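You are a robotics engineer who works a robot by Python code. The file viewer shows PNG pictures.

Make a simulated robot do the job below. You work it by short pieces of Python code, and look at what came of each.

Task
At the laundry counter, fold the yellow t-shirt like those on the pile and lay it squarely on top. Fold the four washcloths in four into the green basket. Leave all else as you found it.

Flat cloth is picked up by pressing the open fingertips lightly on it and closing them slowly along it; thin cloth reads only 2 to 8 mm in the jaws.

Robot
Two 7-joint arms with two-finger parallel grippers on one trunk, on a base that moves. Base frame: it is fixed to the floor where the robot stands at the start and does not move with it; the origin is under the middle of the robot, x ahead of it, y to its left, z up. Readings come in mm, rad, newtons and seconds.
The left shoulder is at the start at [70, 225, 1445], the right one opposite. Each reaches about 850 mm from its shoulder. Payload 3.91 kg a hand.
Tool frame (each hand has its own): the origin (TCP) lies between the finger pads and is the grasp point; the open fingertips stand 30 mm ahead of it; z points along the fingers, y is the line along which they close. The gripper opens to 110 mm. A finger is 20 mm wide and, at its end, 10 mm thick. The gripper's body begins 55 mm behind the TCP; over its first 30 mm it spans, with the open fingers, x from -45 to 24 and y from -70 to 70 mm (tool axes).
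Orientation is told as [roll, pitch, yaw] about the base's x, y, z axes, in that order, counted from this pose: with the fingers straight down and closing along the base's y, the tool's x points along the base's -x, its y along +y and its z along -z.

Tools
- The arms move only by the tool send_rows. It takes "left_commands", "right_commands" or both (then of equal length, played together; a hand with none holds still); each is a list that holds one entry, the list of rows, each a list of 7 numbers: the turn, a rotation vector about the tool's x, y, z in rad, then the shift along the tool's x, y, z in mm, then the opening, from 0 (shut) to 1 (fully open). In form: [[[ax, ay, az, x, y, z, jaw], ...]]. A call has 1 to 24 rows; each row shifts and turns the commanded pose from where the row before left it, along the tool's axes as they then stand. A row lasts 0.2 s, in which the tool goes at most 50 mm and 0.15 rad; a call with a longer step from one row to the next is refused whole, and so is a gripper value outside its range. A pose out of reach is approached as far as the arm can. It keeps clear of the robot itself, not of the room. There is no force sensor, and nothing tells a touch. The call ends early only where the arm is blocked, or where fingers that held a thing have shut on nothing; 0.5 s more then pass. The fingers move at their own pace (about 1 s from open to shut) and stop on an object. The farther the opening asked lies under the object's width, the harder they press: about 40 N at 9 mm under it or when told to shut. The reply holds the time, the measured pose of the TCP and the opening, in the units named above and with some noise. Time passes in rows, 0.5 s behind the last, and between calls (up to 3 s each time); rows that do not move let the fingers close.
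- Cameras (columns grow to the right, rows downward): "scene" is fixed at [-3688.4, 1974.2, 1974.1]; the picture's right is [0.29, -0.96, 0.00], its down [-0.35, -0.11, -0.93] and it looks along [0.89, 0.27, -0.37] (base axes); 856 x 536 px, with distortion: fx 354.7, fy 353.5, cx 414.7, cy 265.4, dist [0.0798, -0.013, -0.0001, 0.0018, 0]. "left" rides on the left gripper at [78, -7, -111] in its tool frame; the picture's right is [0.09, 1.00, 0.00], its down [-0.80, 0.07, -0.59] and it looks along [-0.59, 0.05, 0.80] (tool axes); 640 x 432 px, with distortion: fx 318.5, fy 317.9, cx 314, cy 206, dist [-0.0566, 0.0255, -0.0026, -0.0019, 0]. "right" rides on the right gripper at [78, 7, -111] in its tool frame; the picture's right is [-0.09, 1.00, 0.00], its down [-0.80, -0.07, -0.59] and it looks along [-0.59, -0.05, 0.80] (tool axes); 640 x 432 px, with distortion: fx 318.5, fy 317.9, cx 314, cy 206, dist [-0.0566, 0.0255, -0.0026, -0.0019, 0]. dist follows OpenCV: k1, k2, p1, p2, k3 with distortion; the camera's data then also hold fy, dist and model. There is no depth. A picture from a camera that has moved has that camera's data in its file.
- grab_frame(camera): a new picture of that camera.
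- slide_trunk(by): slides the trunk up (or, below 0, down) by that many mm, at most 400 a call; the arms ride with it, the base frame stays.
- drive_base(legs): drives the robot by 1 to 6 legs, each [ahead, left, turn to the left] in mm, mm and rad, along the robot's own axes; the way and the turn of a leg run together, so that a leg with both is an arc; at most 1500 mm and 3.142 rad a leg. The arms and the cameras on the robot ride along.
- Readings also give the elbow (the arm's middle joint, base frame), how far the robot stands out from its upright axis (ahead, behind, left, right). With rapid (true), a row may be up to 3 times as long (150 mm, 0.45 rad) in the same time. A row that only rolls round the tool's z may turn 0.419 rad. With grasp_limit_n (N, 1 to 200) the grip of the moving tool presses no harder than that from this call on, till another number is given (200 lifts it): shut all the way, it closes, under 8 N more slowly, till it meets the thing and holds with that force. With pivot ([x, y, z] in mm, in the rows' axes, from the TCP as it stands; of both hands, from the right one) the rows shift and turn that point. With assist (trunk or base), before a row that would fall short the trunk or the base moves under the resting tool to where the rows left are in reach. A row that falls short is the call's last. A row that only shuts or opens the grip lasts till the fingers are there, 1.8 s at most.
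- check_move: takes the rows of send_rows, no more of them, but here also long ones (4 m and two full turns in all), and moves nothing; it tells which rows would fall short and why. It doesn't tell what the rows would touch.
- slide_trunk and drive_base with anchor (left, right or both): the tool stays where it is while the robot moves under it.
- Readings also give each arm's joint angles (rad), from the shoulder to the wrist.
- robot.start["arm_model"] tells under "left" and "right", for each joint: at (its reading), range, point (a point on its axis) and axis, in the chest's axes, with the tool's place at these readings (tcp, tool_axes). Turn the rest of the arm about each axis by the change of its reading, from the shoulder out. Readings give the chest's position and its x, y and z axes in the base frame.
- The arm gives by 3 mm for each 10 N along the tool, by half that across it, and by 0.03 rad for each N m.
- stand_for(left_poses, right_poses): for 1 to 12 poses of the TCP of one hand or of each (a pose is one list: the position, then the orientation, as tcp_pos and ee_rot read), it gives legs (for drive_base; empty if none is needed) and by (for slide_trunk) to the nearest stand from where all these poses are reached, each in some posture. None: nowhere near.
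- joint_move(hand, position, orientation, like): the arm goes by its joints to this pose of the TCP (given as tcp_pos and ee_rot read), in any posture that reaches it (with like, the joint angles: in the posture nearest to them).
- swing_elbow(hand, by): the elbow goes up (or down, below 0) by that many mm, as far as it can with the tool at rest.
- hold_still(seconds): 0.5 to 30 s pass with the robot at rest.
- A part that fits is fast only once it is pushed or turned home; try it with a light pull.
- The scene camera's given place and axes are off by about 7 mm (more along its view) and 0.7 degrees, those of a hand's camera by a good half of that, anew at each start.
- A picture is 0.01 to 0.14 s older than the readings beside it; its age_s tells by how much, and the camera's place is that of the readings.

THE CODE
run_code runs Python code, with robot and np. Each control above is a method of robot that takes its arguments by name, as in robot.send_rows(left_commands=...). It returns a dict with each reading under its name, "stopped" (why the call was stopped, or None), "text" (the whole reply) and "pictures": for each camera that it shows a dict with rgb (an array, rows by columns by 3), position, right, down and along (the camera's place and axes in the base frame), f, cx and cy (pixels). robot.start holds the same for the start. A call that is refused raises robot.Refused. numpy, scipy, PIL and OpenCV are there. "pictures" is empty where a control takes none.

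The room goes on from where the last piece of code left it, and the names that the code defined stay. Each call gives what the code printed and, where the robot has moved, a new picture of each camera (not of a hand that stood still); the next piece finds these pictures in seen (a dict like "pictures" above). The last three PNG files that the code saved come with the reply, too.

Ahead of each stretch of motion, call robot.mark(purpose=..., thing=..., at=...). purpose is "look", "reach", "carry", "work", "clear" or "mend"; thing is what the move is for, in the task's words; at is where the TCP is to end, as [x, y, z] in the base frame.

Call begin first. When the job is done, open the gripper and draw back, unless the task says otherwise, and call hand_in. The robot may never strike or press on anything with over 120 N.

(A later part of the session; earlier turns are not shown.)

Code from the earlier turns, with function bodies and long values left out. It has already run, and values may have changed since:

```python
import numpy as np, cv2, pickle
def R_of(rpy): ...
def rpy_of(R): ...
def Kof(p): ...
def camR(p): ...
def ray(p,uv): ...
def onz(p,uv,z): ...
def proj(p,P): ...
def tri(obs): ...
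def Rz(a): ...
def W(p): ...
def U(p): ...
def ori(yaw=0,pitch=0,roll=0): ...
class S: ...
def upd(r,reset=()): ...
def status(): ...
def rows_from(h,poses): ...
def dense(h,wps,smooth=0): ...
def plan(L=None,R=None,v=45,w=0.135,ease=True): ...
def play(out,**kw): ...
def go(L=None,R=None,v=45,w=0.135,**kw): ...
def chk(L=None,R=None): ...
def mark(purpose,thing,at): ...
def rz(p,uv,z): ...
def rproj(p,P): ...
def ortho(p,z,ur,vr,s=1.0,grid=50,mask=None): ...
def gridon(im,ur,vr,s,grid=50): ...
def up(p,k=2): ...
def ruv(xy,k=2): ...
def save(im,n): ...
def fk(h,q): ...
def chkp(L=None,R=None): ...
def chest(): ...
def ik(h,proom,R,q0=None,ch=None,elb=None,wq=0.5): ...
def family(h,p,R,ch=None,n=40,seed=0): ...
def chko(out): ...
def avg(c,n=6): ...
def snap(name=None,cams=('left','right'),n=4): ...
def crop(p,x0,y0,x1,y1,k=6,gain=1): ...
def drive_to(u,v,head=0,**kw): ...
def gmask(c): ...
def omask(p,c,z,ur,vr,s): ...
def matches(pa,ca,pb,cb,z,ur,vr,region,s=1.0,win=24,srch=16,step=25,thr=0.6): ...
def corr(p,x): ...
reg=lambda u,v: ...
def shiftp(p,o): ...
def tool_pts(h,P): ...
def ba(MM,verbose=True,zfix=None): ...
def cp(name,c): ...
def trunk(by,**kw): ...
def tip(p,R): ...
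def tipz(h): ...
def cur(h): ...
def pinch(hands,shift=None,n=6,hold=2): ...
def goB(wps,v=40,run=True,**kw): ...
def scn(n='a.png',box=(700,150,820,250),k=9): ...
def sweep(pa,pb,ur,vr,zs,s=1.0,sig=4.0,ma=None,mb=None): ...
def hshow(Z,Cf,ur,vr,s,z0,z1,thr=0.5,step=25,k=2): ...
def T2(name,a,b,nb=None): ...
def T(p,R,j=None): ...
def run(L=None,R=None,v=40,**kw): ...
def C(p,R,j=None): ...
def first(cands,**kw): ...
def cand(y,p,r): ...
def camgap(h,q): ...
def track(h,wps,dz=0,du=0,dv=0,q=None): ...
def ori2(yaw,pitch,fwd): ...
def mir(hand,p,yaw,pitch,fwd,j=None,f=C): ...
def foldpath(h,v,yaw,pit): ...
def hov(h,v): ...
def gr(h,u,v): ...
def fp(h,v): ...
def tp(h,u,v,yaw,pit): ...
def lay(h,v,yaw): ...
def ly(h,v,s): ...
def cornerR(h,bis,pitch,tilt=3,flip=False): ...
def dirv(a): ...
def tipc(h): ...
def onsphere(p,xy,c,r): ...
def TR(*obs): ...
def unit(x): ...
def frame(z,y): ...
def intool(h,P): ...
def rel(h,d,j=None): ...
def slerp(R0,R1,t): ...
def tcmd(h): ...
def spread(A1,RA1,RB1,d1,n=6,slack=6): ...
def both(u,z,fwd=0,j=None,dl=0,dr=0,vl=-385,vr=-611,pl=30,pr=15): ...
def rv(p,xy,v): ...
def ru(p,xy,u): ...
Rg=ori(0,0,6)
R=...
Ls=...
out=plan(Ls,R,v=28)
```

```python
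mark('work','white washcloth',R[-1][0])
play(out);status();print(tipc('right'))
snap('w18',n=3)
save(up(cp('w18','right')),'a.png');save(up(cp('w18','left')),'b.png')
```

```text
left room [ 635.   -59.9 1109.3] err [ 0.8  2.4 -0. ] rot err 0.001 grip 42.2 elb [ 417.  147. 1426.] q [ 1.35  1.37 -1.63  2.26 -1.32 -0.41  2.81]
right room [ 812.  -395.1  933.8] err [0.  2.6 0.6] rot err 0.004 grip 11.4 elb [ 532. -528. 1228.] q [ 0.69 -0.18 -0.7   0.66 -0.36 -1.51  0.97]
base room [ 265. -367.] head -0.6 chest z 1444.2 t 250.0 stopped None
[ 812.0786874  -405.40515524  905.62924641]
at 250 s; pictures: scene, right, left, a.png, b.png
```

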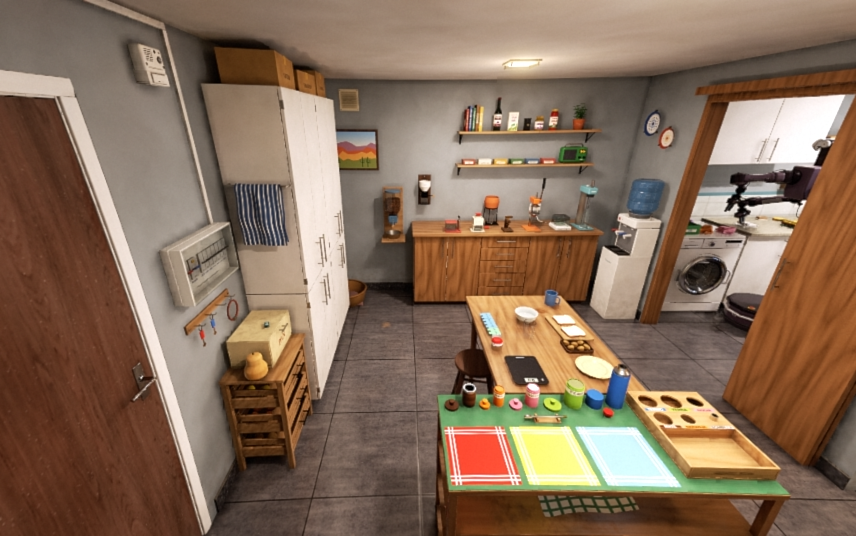

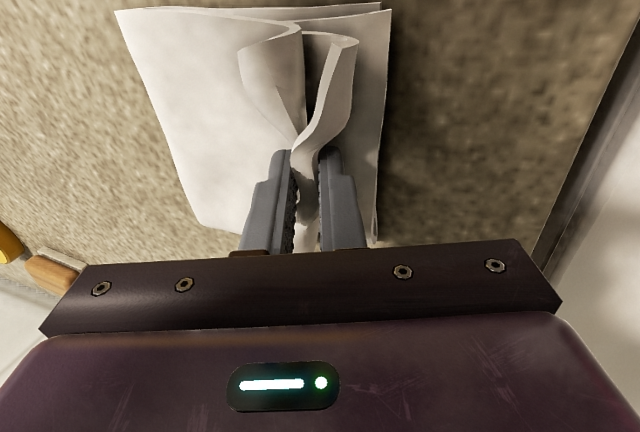

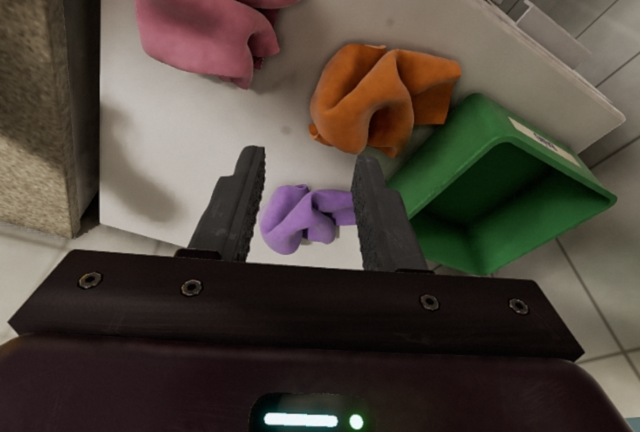

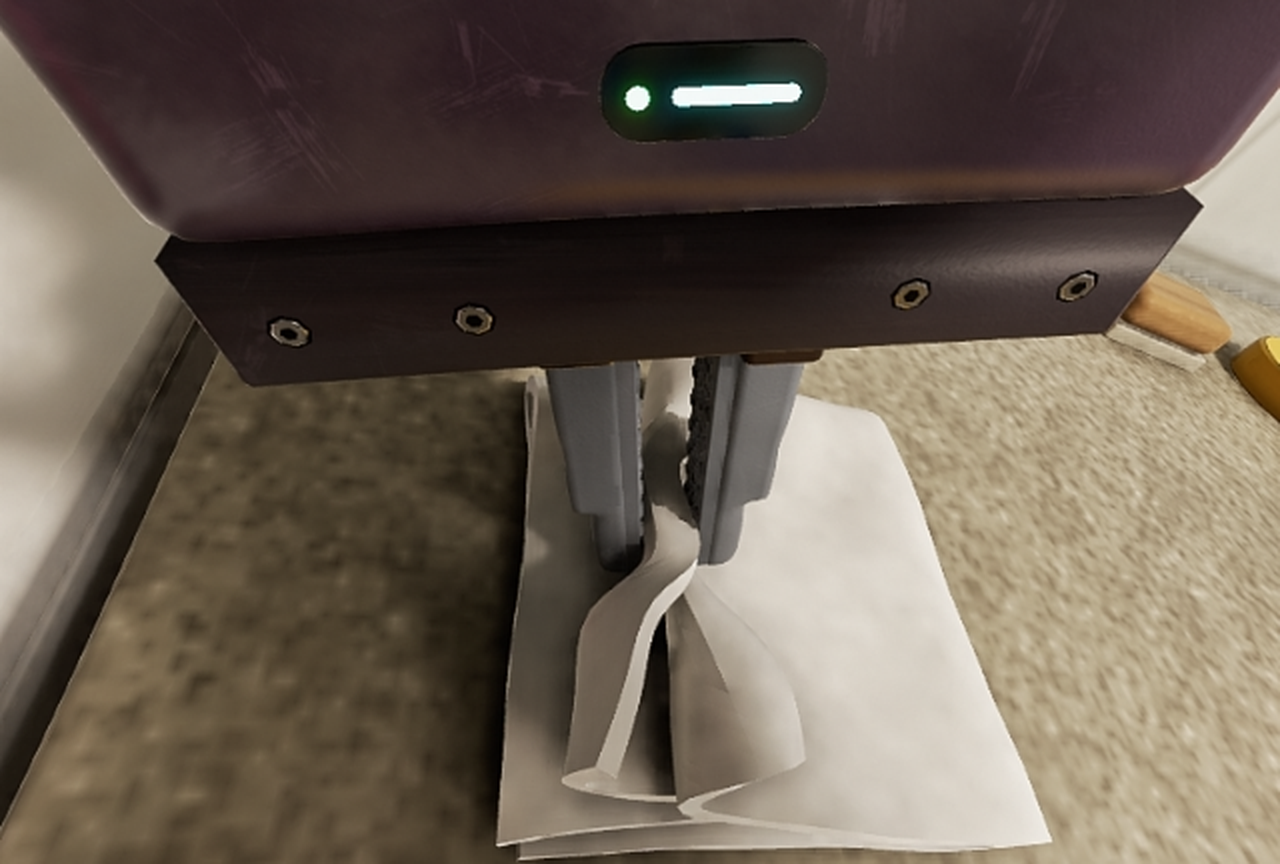

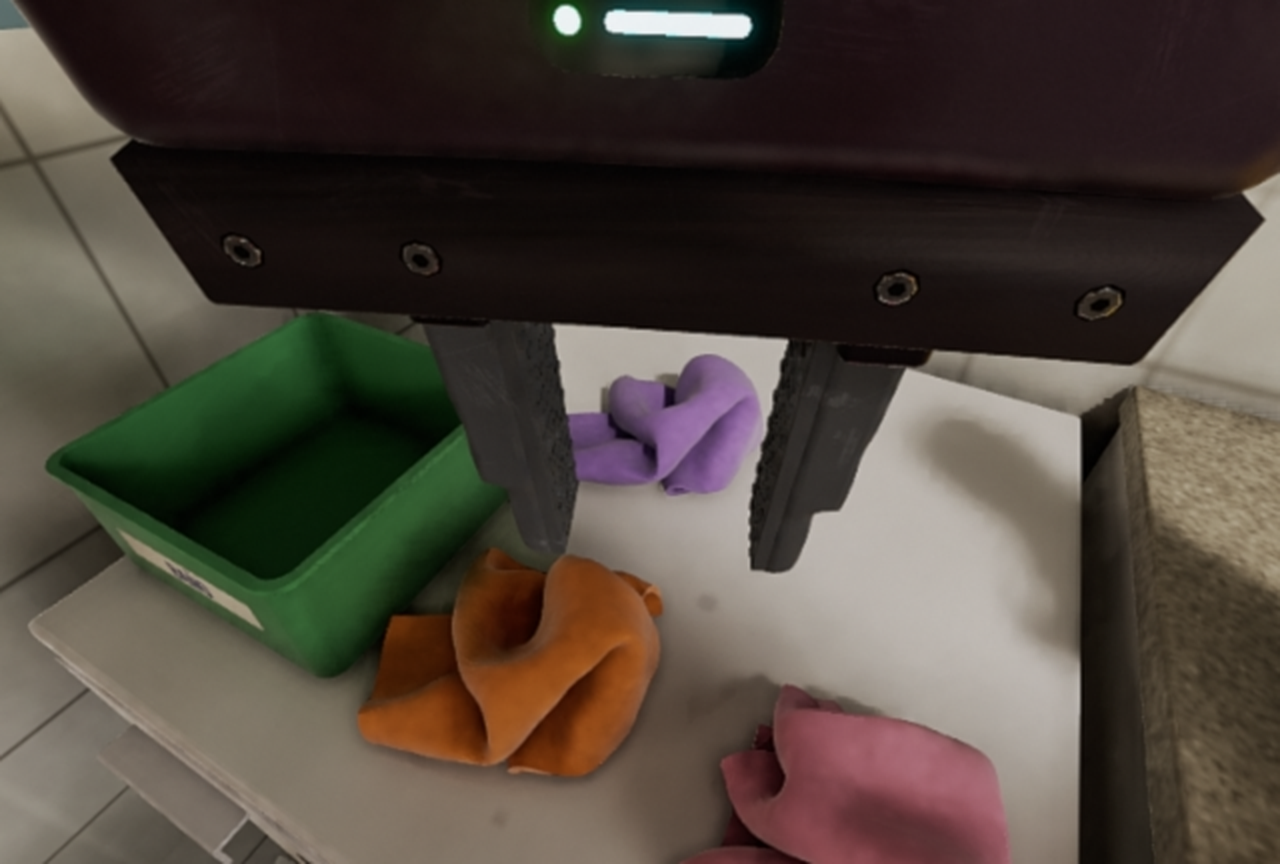

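```python
p=cp('w18','right');q=cp('w18','left')
print(rz(p,ruv((498,845)),888),rz(p,ruv((518,858)),884),rz(p,ruv((1050,842)),892),rz(p,ruv((880,415)),895))
for xy in[(1050,842),(850,835),(700,815),(680,805),(720,788),(805,760),(680,802),(600,790),(565,780),(598,770),(498,845)]: print(xy,ru(p,xy,752).round(0))
for z in(940,950,960,970):
    print(z,[rz(q,ruv(xy),z)[0,:2].round(0) for xy in[(46,466),(268,594),(315,312),(465,432)]])
print([rz(q,ruv(xy),851)[0,:2].round(0) for xy in[(125,555),(328,677),(505,500)]],[rz(q,ruv(xy),855)[0,:2].round(0) for xy in[(348,410),(175,520),(440,440)]])
```

```text
[[ 747.77752188 -369.47300721  888.        ]] [[ 745.72181211 -374.15786299  884.        ]] [[ 739.38769411 -508.32286239  892.        ]] [[ 880.61283129 -505.97319935  895.        ]]
(1050, 842) [ 752. -789.  645.]
(850, 835) [ 752. -507.  809.]
(700, 815) [ 752. -416.  882.]
(680, 805) [ 752. -405.  897.]
(720, 788) [ 752. -406.  915.]
(805, 760) [ 752. -412.  936.]
(680, 802) [ 752. -403.  901.]
(600, 790) [ 752. -382.  917.]
(565, 780) [ 752. -374.  927.]
(598, 770) [ 752. -377.  933.]
(498, 845) [ 752. -375.  849.]
940 [array([624., 339.]), array([625., 142.]), array([830., 347.]), array([768., 138.])]
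950 [array([621., 322.]), array([622., 133.]), array([819., 329.]), array([759., 128.])]
960 [array([618., 304.]), array([619., 123.]), array([808., 312.]), array([750., 119.])]
970 [array([615., 287.]), array([616., 114.]), array([797., 294.]), array([742., 110.])]
[array([627., 344.]), array([630., 146.]), array([796., 143.])] [array([817., 328.]), array([663., 339.]), array([824., 229.])]
at 250 s; pictures: none, as the robot has not moved
```

```python
R=[C([812,-401,903],ori(0,0,-18),0.2),C([812,-391,902],ori(0,0,-14),0.33),C([812,-360,901],ori(0,0,-8),0.33),C([812,-345,915],ori(0,0,-5),0.33),C([790,-400,1000],ori(0,3,0),0.33),C([765,-470,1030],ori(5,5,0),0.33)]
mark('clear','white washcloth',R[-1][0])
print(run(None,R,v=[3,5,12,20,40,40]));status()
snap('w19',('right',),n=3)
p=cp('w19','right')
save(ortho(p,895,(700,950),(-600,-300),3,50),'a.png');save(up(p),'b.png')
```

```text
right hand would fall short: row 12, 13, 14, 15 (row 12: the arm would meet the robot's body; short by 10.0 mm and 0.017 rad; another posture of the arm reaches the last pose; with assist the robot looks for a place from which the rows are in reach)
False
left room [ 635.   -59.9 1109.3] err [ 0.8  2.4 -0. ] rot err 0.001 grip 42.2 elb [ 417.  147. 1426.] q [ 1.35  1.37 -1.63  2.26 -1.32 -0.41  2.81]
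right room [ 812.  -395.1  933.8] err [0.  2.6 0.6] rot err 0.004 grip 11.4 elb [ 532. -528. 1228.] q [ 0.69 -0.18 -0.7   0.66 -0.36 -1.51  0.97]
base room [ 265. -367.] head -0.6 chest z 1444.2 t 250.0 stopped None
at 250 s; pictures: scene, a.png, b.png
```

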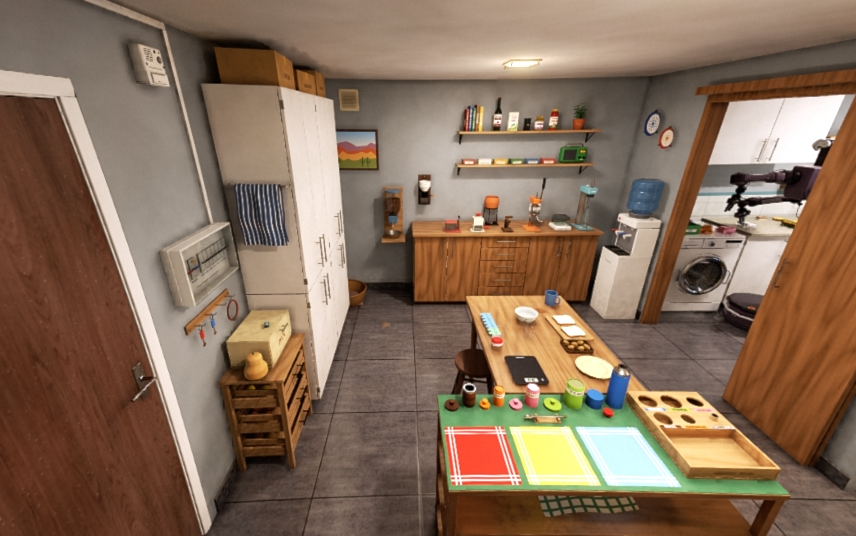

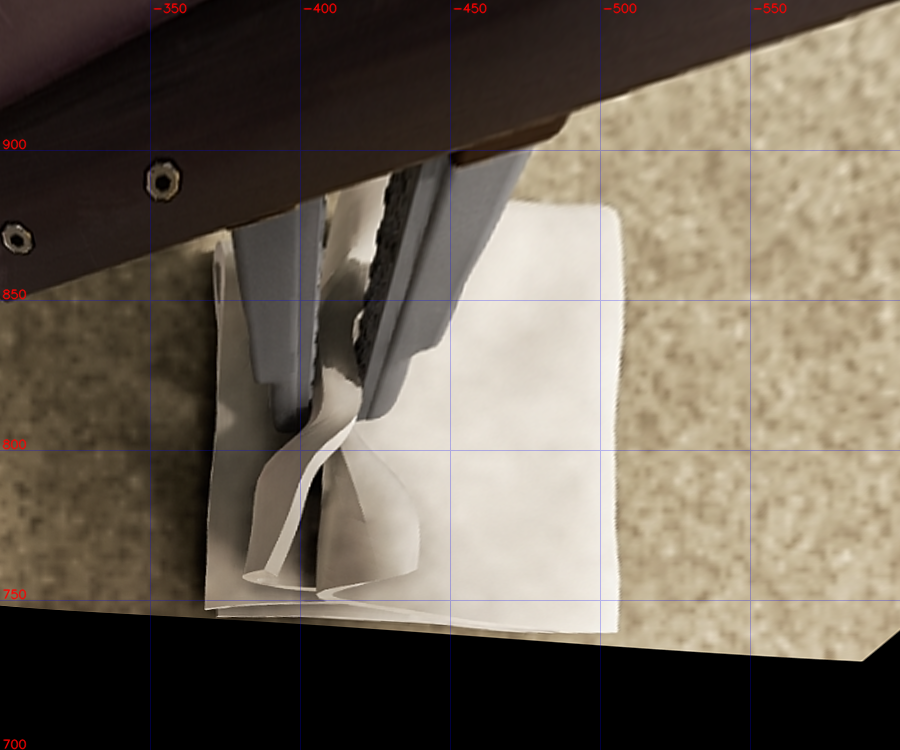

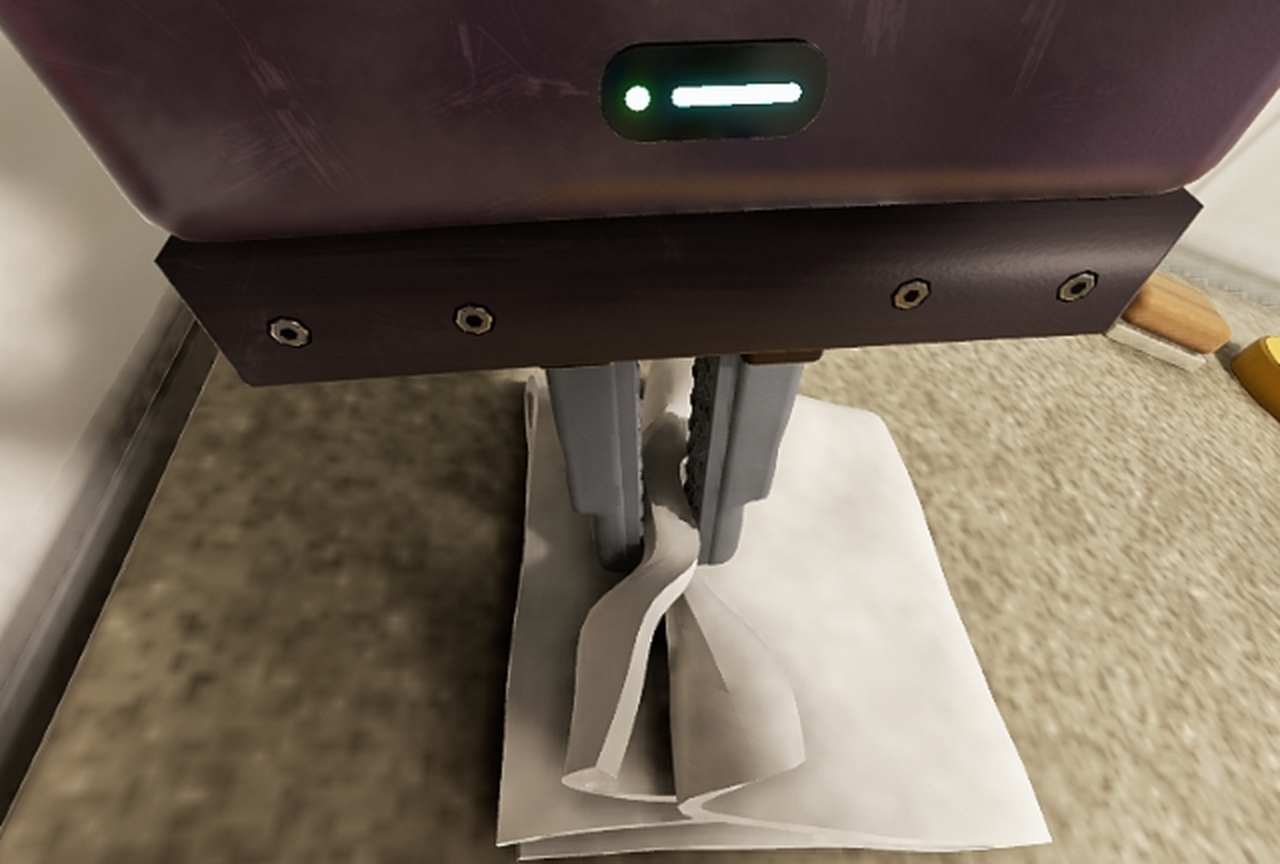

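```python
R0=[C([812,-401,903],ori(0,0,-18),0.2),C([812,-391,902],ori(0,0,-14),0.33),C([812,-360,901],ori(0,0,-8),0.33),C([812,-347,915],ori(0,0,-4),0.33)]
mark('clear','white washcloth',[800,-400,990])
print(first([(None,R0+[C([805,-365,945],ori(0,0,5),0.33),C([790,-440,975],ori(5,0,12),0.33)],[3,5,12,20,30,40]),(None,R0+[C([805,-365,945],ori(0,0,5),0.33)],[3,5,12,20,30])]));status()
snap('w19',('right',),n=3)
p=cp('w19','right')
save(ortho(p,895,(700,950),(-600,-300),3,50),'a.png');save(up(p),'b.png')
```

```text
Traceback (most recent call last):
  File "code107", line 3, in <module>
    print(first([(None,R0+[C([805,-365,945],ori(0,0,5),0.33),C([790,-440,975],ori(5,0,12),0.33)],[3,5,12,20,30,40]),(None,R0+[C([805,-365,945],ori(0,0,5),0.33)],[3,5,12,20,30])]));status()
                                            ~~~^^^^^^^
ValueError: setting an array element with a sequence. The requested array has an inhomogeneous shape after 2 dimensions. The detected shape was (4, 3) + inhomogeneous part.
at 250 s; pictures: none, as the robot has not moved
```

```python
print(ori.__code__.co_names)
REL=R0;R0=np.diag([-1.,1,-1])
print(np.abs(ori(0,0,-20)-S.cmd['right'][1]).max(),np.abs(ori(22,12)-S.cmd['left'][1]).max())
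import types
used=set()
def names(c):
    s=set(c.co_names)
    for k in c.co_consts:
        if isinstance(k,types.CodeType): s|=names(k)
    return s
for k,f in list(globals().items()):
    if isinstance(f,types.FunctionType) and f.__globals__ is globals(): used|=names(f.__code__)
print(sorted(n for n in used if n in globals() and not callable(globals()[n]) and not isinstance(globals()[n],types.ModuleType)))
```

```text
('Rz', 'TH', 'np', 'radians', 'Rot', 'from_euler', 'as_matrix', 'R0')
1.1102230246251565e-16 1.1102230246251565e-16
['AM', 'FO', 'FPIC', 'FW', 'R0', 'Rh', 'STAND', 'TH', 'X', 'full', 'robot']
at 250 s; pictures: none, as the robot has not moved
```

```python
mark('clear','white washcloth',[790,-440,1005])
print(first([(None,REL+[C([805,-365,945],ori(0,0,5),0.33),C([790,-440,975],ori(5,0,12),0.33)],[3,5,12,20,30,40]),(None,REL+[C([805,-365,945],ori(0,0,5),0.33)],[3,5,12,20,30])]));status()
snap('w19',('right',),n=3)
p=cp('w19','right')
save(ortho(p,895,(700,950),(-600,-300),3,50),'a.png');save(up(p),'b.png')
```

```text
variant 0
True
left room [ 635.   -60.1 1109.3] err [ 0.8  2.2 -0. ] rot err 0.002 grip 42.2 elb [ 416.  148. 1426.] q [ 1.35  1.37 -1.63  2.26 -1.31 -0.41  2.81]
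right room [ 790.9 -444.5 1004.8] err [0.3 1.7 0.5] rot err 0.004 grip 36.5 elb [ 556. -667. 1257.] q [ 0.83  0.3  -0.86  1.1  -1.46 -0.62  1.94]
base room [ 265. -367.] head -0.6 chest z 1443.8 t 255.0 stopped None
at 255 s; pictures: scene, right, a.png, b.png
```

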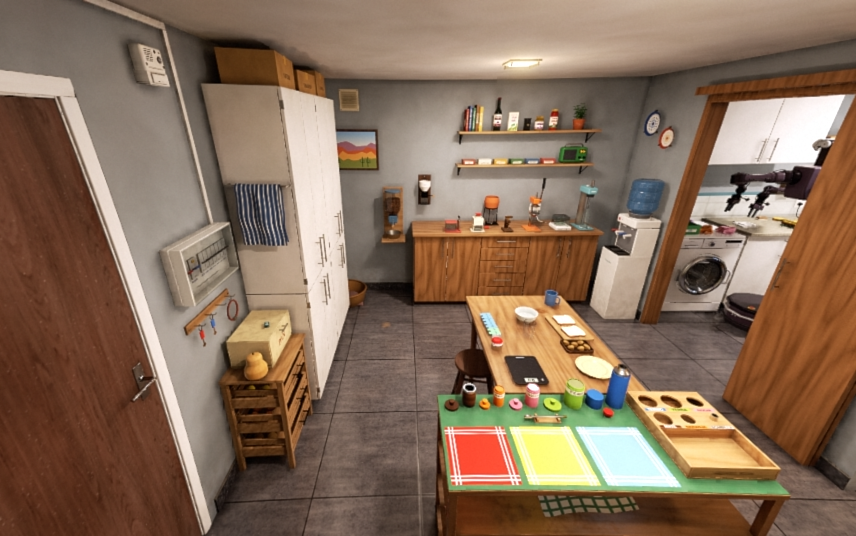

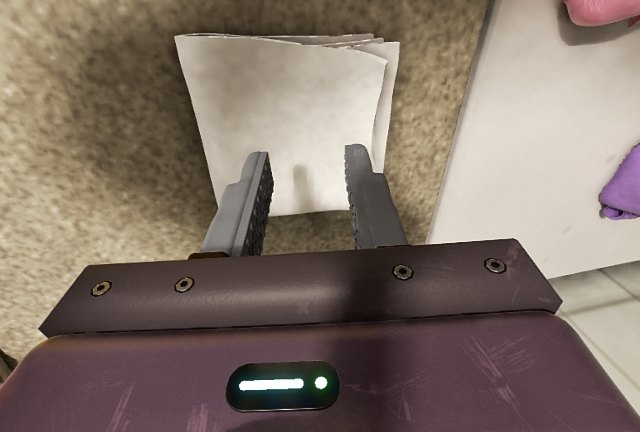

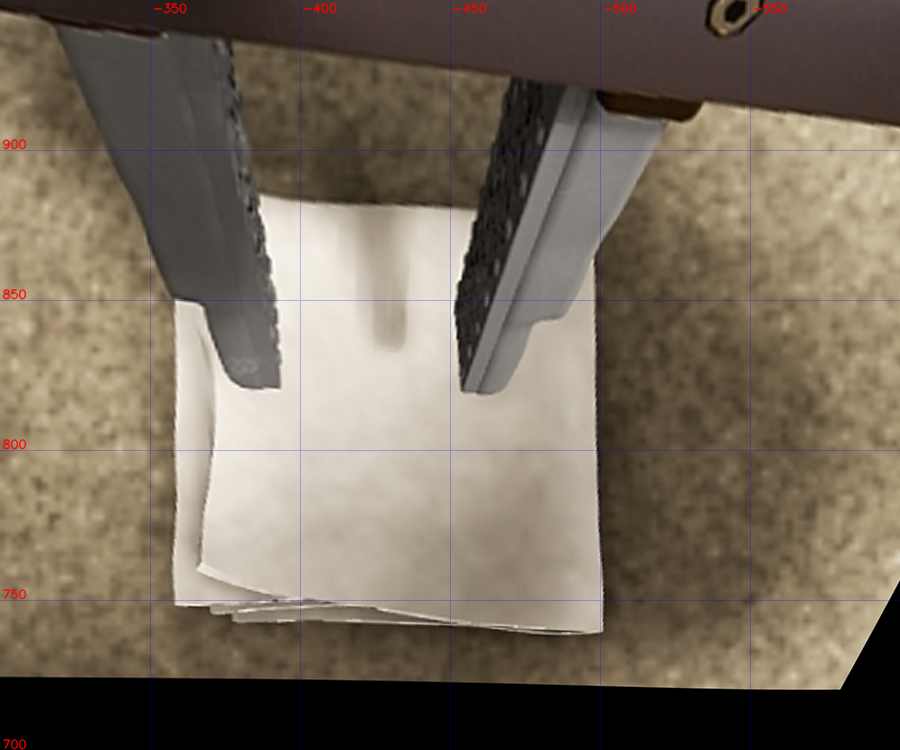

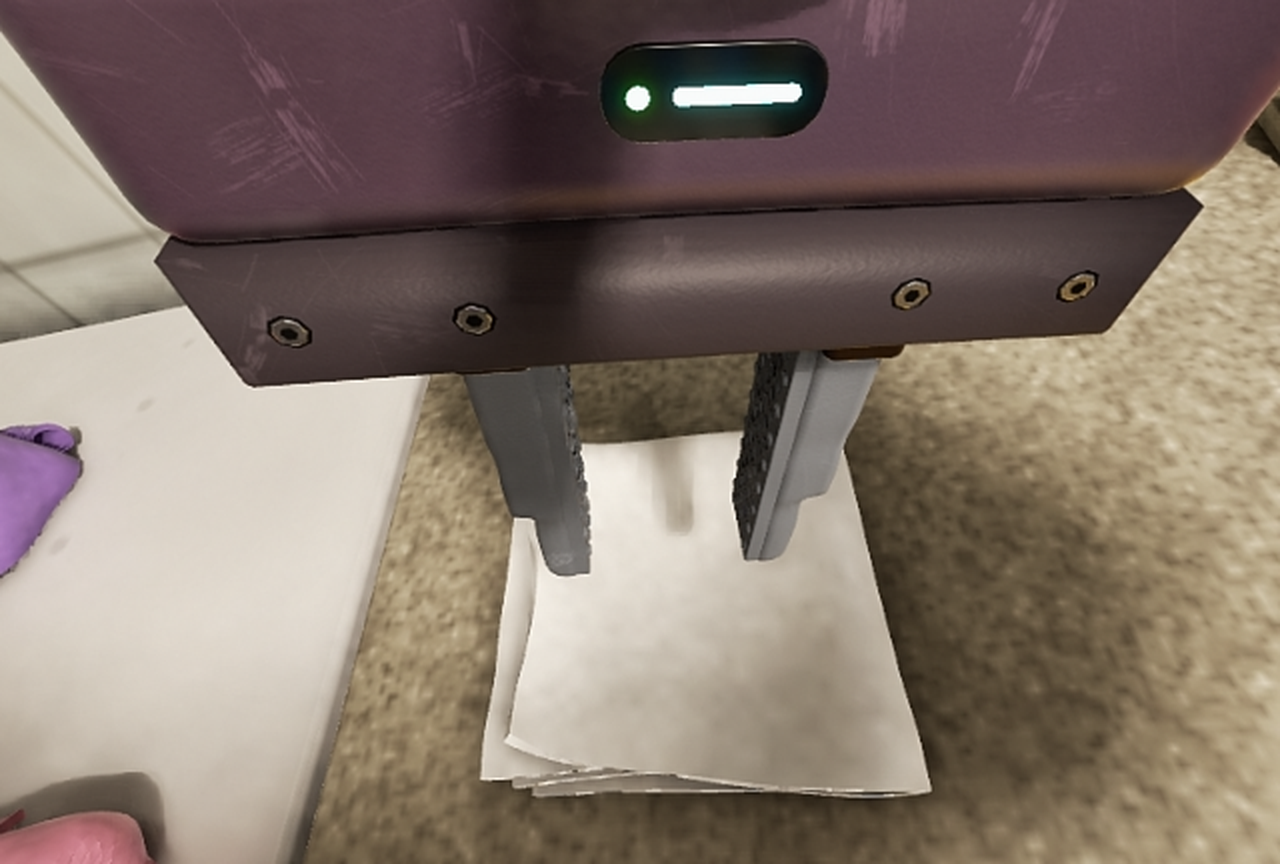

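```python
Rg=ori(0,12,9)
L=[C([715,-250,1050],ori(8,12,0),0.45),C([795,-460,965],ori(0,12,7),0.45),C([808,-480,925],Rg,0.45)]
R=[C([765,-580,1020],ori(35,15,5),0.38),C([715,-680,1050],ori(65,35,0),0.38),C([705,-690,1052],ori(70,40,0),0.38)]
out=plan(L,R,v=[45,45,25]);print(len(out['left']),chko(out))
for pit in(5,12,20):
  Rg=ori(0,pit,9)
  print(pit,track('left',[C([715,-250,1050],ori(8,12,0),0.45),C([795,-460,965],ori(0,pit,7),0.45),C([808,-480,886],Rg,0.45)]))
```

```text
13 left hand would fall short: row 12, 13 (row 12: the arm would meet the robot's body; short by 24.0 mm and 0.017 rad; no clear posture reaches the last pose from here; it does with the base 100.0 mm ahead and 0.0 to the left and the trunk moved by -150.0; with assist the robot looks for a place from which the rows are in reach)
   left [ 709. -251. 1079.] [ 1.34  0.63 -1.65  1.87 -1.38 -0.45  2.94] err 0.0 elb [312. 384. -58.] cam 184
   left [ 792. -464.  995.] [ 1.07 -0.4  -1.09  0.3  -1.18 -0.89  2.  ] err 0.0 elb [ 306.   90. -119.] cam 173
   left [ 805. -485.  916.] [ 0.76 -0.4  -0.76  0.4  -0.25 -1.18  1.05] err 19.7 elb [ 262.   94. -186.] cam 134
5 None
   left [ 709. -251. 1079.] [ 1.34  0.63 -1.65  1.87 -1.38 -0.45  2.94] err 0.0 elb [312. 384. -58.] cam 184
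   left [ 789. -464.  994.] [ 1.23 -0.35 -1.81  0.59 -1.22 -0.32  2.56] err 0.0 elb [322. 102. -95.] cam 180
   left [ 802. -485.  915.] [ 0.74 -0.4  -0.89  0.41 -0.21 -1.14  1.13] err 8.0 elb [ 257.   92. -189.] cam 139
12 None
   left [ 709. -251. 1079.] [ 1.34  0.63 -1.65  1.87 -1.38 -0.45  2.94] err 0.0 elb [312. 384. -58.] cam 184
   left [ 785. -464.  993.] [ 1.22 -0.27 -1.82  0.81 -1.18 -0.51  2.68] err 0.0 elb [ 330.  126. -101.] cam 184
   left [ 798. -485.  914.] [ 0.82 -0.4  -1.2   0.37 -0.47 -1.01  1.59] err 0.0 elb [ 267.   90. -177.] cam 159
20 None
at 255 s; pictures: scene
```

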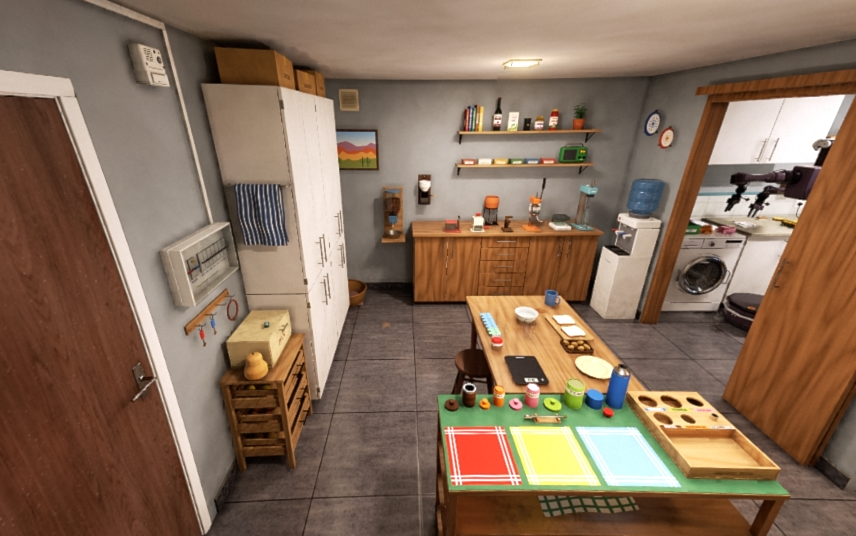

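```python
R=[C([765,-580,1020],ori(35,15,5),0.38),C([715,-680,1050],ori(65,35,0),0.38),C([705,-690,1052],ori(70,40,0),0.38)]
for yaw,pit,ro,u in[(0,5,0,805),(0,12,0,805),(0,20,0,805),(0,20,5,805),(-10,20,2,805),(0,28,5,805),(0,12,-5,805)]:
    Rg=ori(yaw,pit,ro)
    L=[C([715,-250,1050],ori(8,12,0),0.45),C([795,-455,965],ori(yaw,pit,ro-3),0.45),C([u,-478,886],Rg,0.45)]
    out=plan(L,R,v=[45,45,35]);print(yaw,pit,ro,len(out['left']),chko(out)[:230])
```

```text
0 5 0 14 left hand would fall short: row 13, 14 (row 13: the arm would meet the robot's body; short by 22.0 mm and 0.017 rad; the last pose is in reach with the trunk moved by -400.0 mm; with assist the robot looks for a place from which t
0 12 0 14 left hand would fall short: row 14 (row 14: the arm would meet the robot's body; short by 23.0 mm and 0.017 rad; the last pose is in reach with the trunk moved by -400.0 mm; with assist the robot looks for a place from which the r
0 20 0 14 every row is in reach
0 20 5 14 left hand would fall short: row 14 (row 14: the arm would meet the robot's body; short by 22.0 mm and 0.017 rad; the last pose is in reach with the trunk moved by -400.0 mm; with assist the robot looks for a place from which the r
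-10 20 2 14 every row is in reach
0 28 5 14 left hand would fall short: row 14 (row 14: the arm would meet the robot's body; short by 4.0 mm and 0.0 rad; the last pose is in reach with the trunk moved by -450.0 mm; with assist the robot looks for a place from which the rows
0 12 -5 14 every row is in reach
at 255 s; pictures: scene
```

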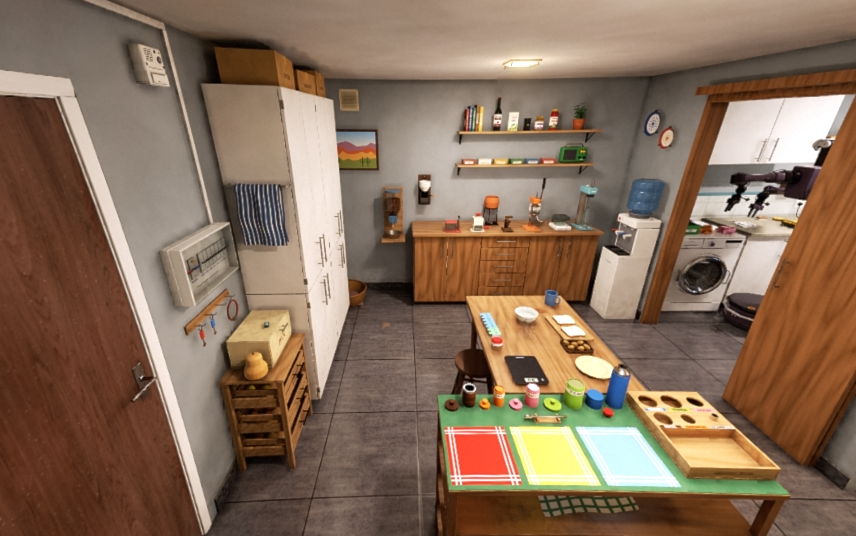

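```python
mark('reach','white washcloth',[808,-480,916])
r=robot.drive_base(legs=[[0,0,float(np.radians(-14))]]);upd(r,reset=('left','right'));status()
R=[C([715,-670,1030],ori(40,25,0),0.38),C([700,-700,1052],ori(60,40,0),0.38),C([700,-700,1052],ori(62,42,0),0.38)]
Rg=ori(0,10,10)
L=[C([770,-360,1010],ori(3,10,3),0.45),C([800,-470,950],ori(0,10,9),0.45),C([808,-480,915],Rg,0.45)]
out=plan(L,R,v=[45,45,25]);print(len(out['left']),chko(out))
print(chko(plan(L+[C([808,-480,885],Rg,0.45)],R+R[-1:],v=[45,45,25,20])))
```

```text
left room [ 698.3 -158.9 1109.5] err [0. 0. 0.] rot err 0.0 grip 42.2 elb [ 535.   96. 1426.] q [ 1.35  1.37 -1.63  2.26 -1.31 -0.41  2.81]
right room [ 756.9 -569.6 1005.3] err [0. 0. 0.] rot err 0.0 grip 36.5 elb [ 474. -729. 1258.] q [ 0.83  0.3  -0.86  1.1  -1.46 -0.62  1.94]
base room [ 265. -365.] head -14.5 chest z 1443.8 t 256.8 stopped None
13 every row is in reach
every row is in reach
at 257 s; pictures: scene, right, left
```

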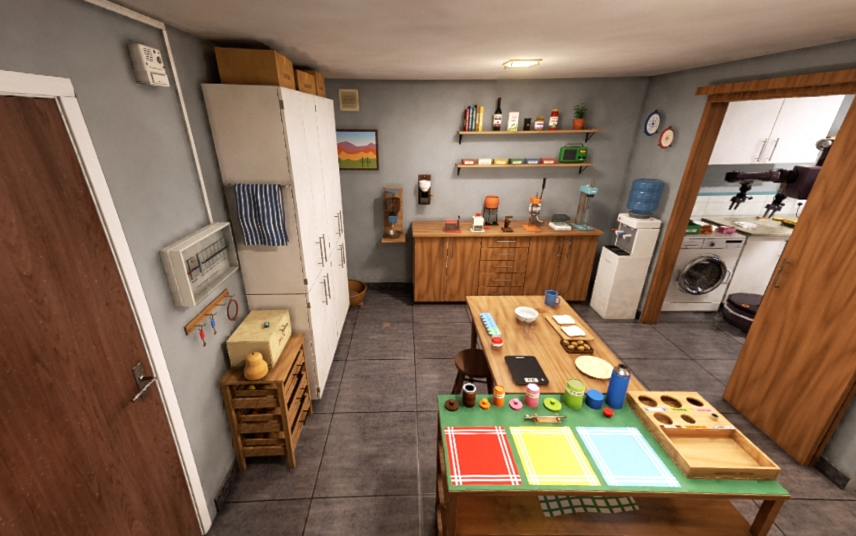

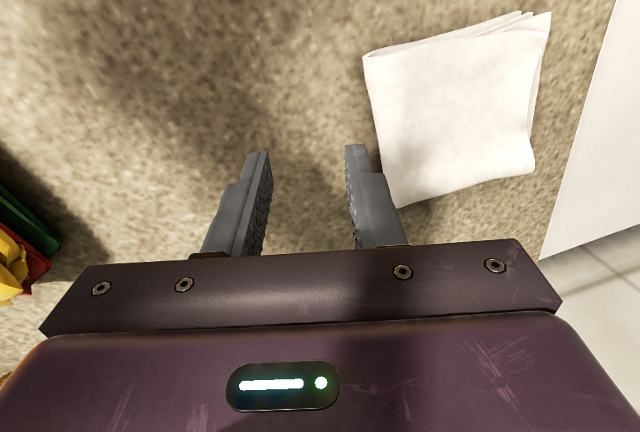

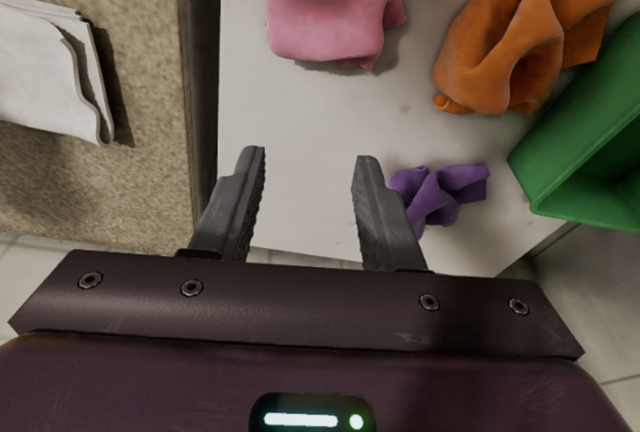

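```python
snap('w20',n=3)
play(out);status();print(tipc('left'))
snap('w21',n=3)
p=cp('w21','left')
save(ortho(p,892,(700,950),(-600,-300),3,50),'a.png');save(up(p),'b.png');save(up(cp('w21','right')),'c.png')
```

```text
left room [ 802.8 -486.   944.4] err [-0.  -0.7  0.3] rot err 0.004 grip 50.2 elb [ 632. -299. 1328.] q [ 1.18 -0.17 -1.86  0.59 -1.2  -0.28  2.66]
right room [ 690.9 -716.7 1074.4] err [0.3 1.  0.1] rot err 0.003 grip 40.5 elb [ 320. -878. 1335.] q [ 0.72  1.08 -0.95  1.58 -1.    0.25  0.56]
base room [ 265. -365.] head -14.5 chest z 1443.9 t 260.5 stopped None
[ 807.9742233  -480.84386863  915.28906822]
at 261 s; pictures: scene, right, left, a.png, b.png, c.png
```

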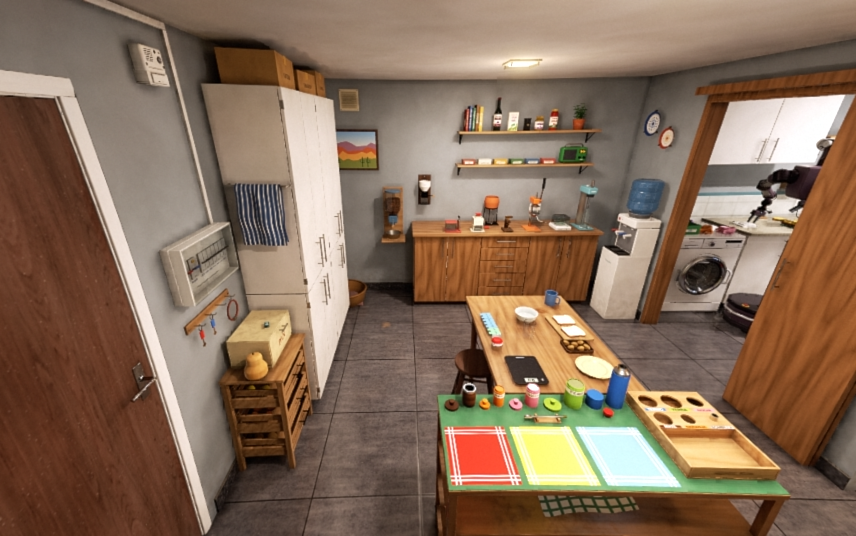

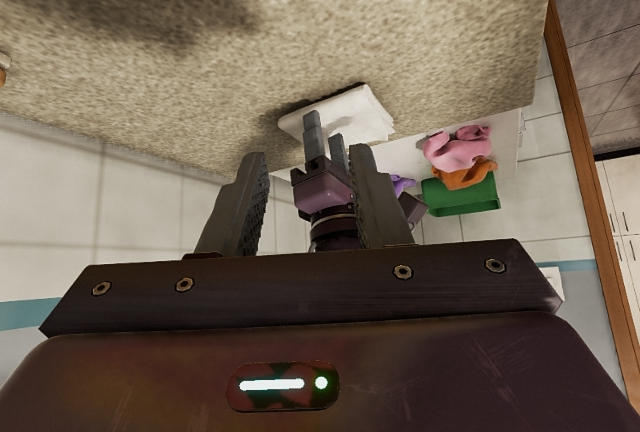

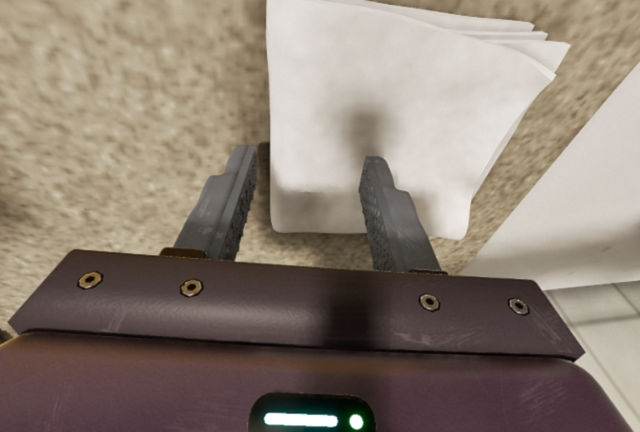

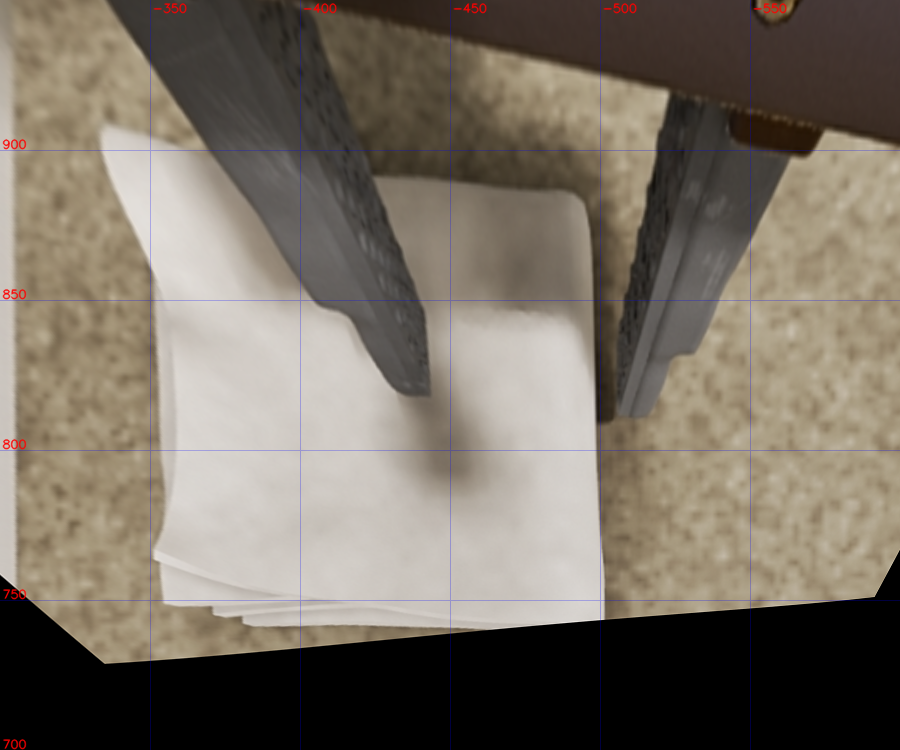

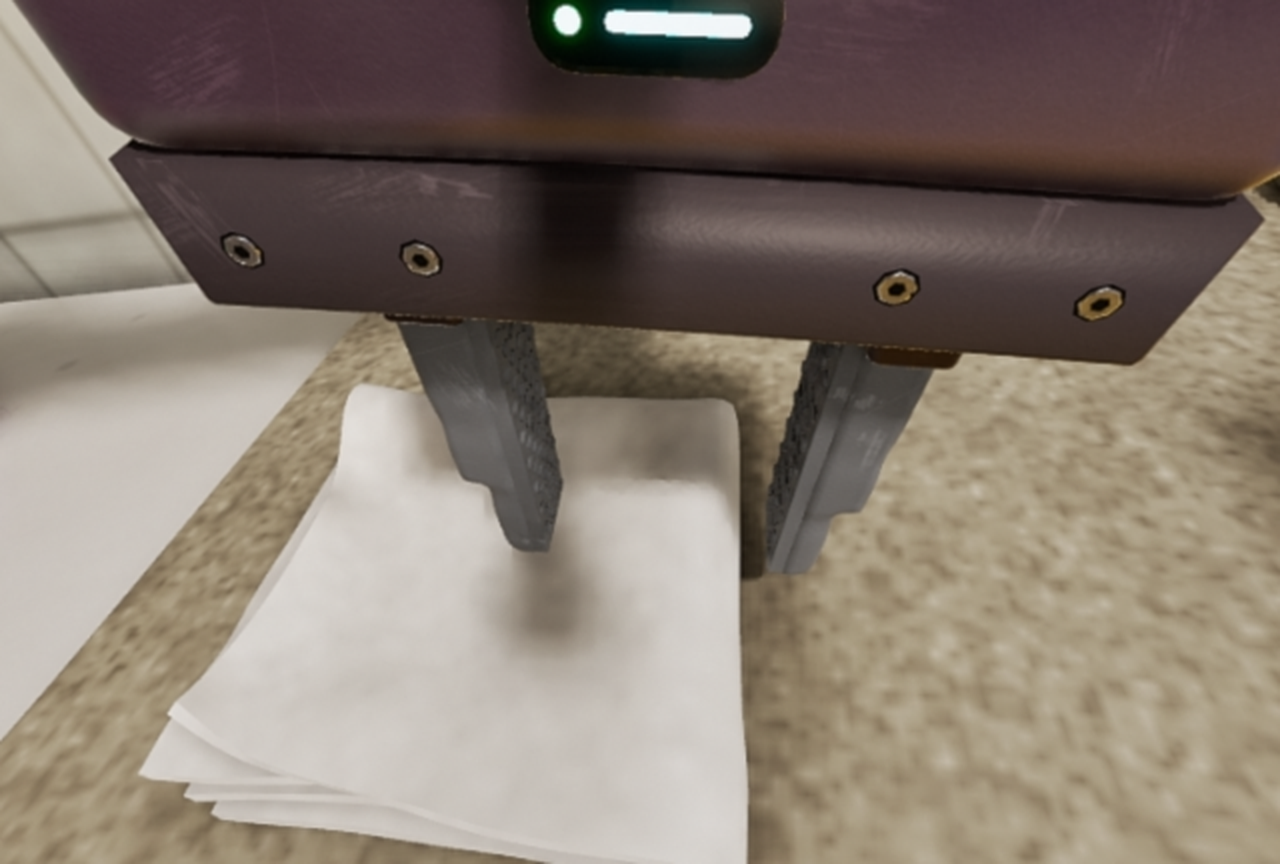

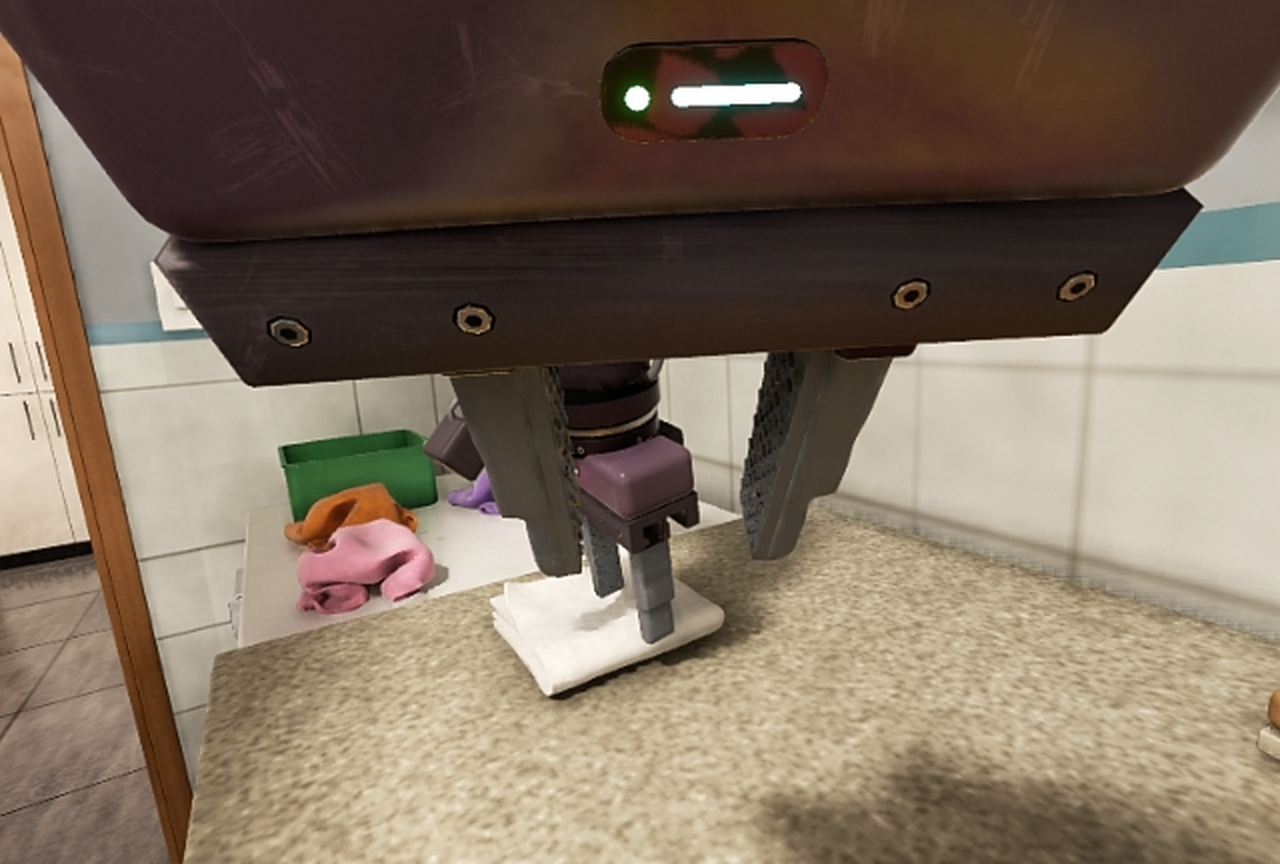

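```python
mark('reach','white washcloth',[803,-484,917])
run([C([808,-478,887.5],Rg,0.45)],None,v=12);status();print(tipc('left'))
pinch(['left'],{'left':[0,12,-1.0]},7);status();print(tipc('left'))
snap('w22',n=2)
save(up(cp('w22','left')),'a.png');save(crop(cp('w22','right'),440,500,800,740,7),'b.png')
```

```text
left room [ 803.2 -484.9  918.1] err [ 0.3 -1.7  1.5] rot err 0.002 grip 50.3 elb [ 611. -319. 1312.] q [ 1.11 -0.25 -1.89  0.4  -1.13 -0.25  2.56]
right room [ 690.6 -716.8 1074.4] err [-0.   0.9  0.1] rot err 0.005 grip 40.5 elb [ 320. -878. 1335.] q [ 0.72  1.08 -0.95  1.58 -1.    0.25  0.56]
base room [ 265. -365.] head -14.5 chest z 1443.9 t 261.7 stopped None
[ 808.30919387 -479.66629676  889.00943931]
left room [ 804.  -474.7  923.6] err [ 1.2 -3.5  8. ] rot err 0.006 grip 8.7 elb [ 626. -299. 1316.] q [ 1.14 -0.17 -1.87  0.53 -1.14 -0.27  2.61]
right room [ 689.8 -716.8 1074.5] err [-0.8  0.9  0.2] rot err 0.005 grip 40.5 elb [ 321. -877. 1334.] q [ 0.72  1.08 -0.96  1.58 -1.01  0.25  0.56]
base room [ 265. -365.] head -14.5 chest z 1444.0 t 263.5 stopped None
[ 809.17830001 -469.67296041  894.47907232]
at 264 s; pictures: scene, left, a.png, b.png
```

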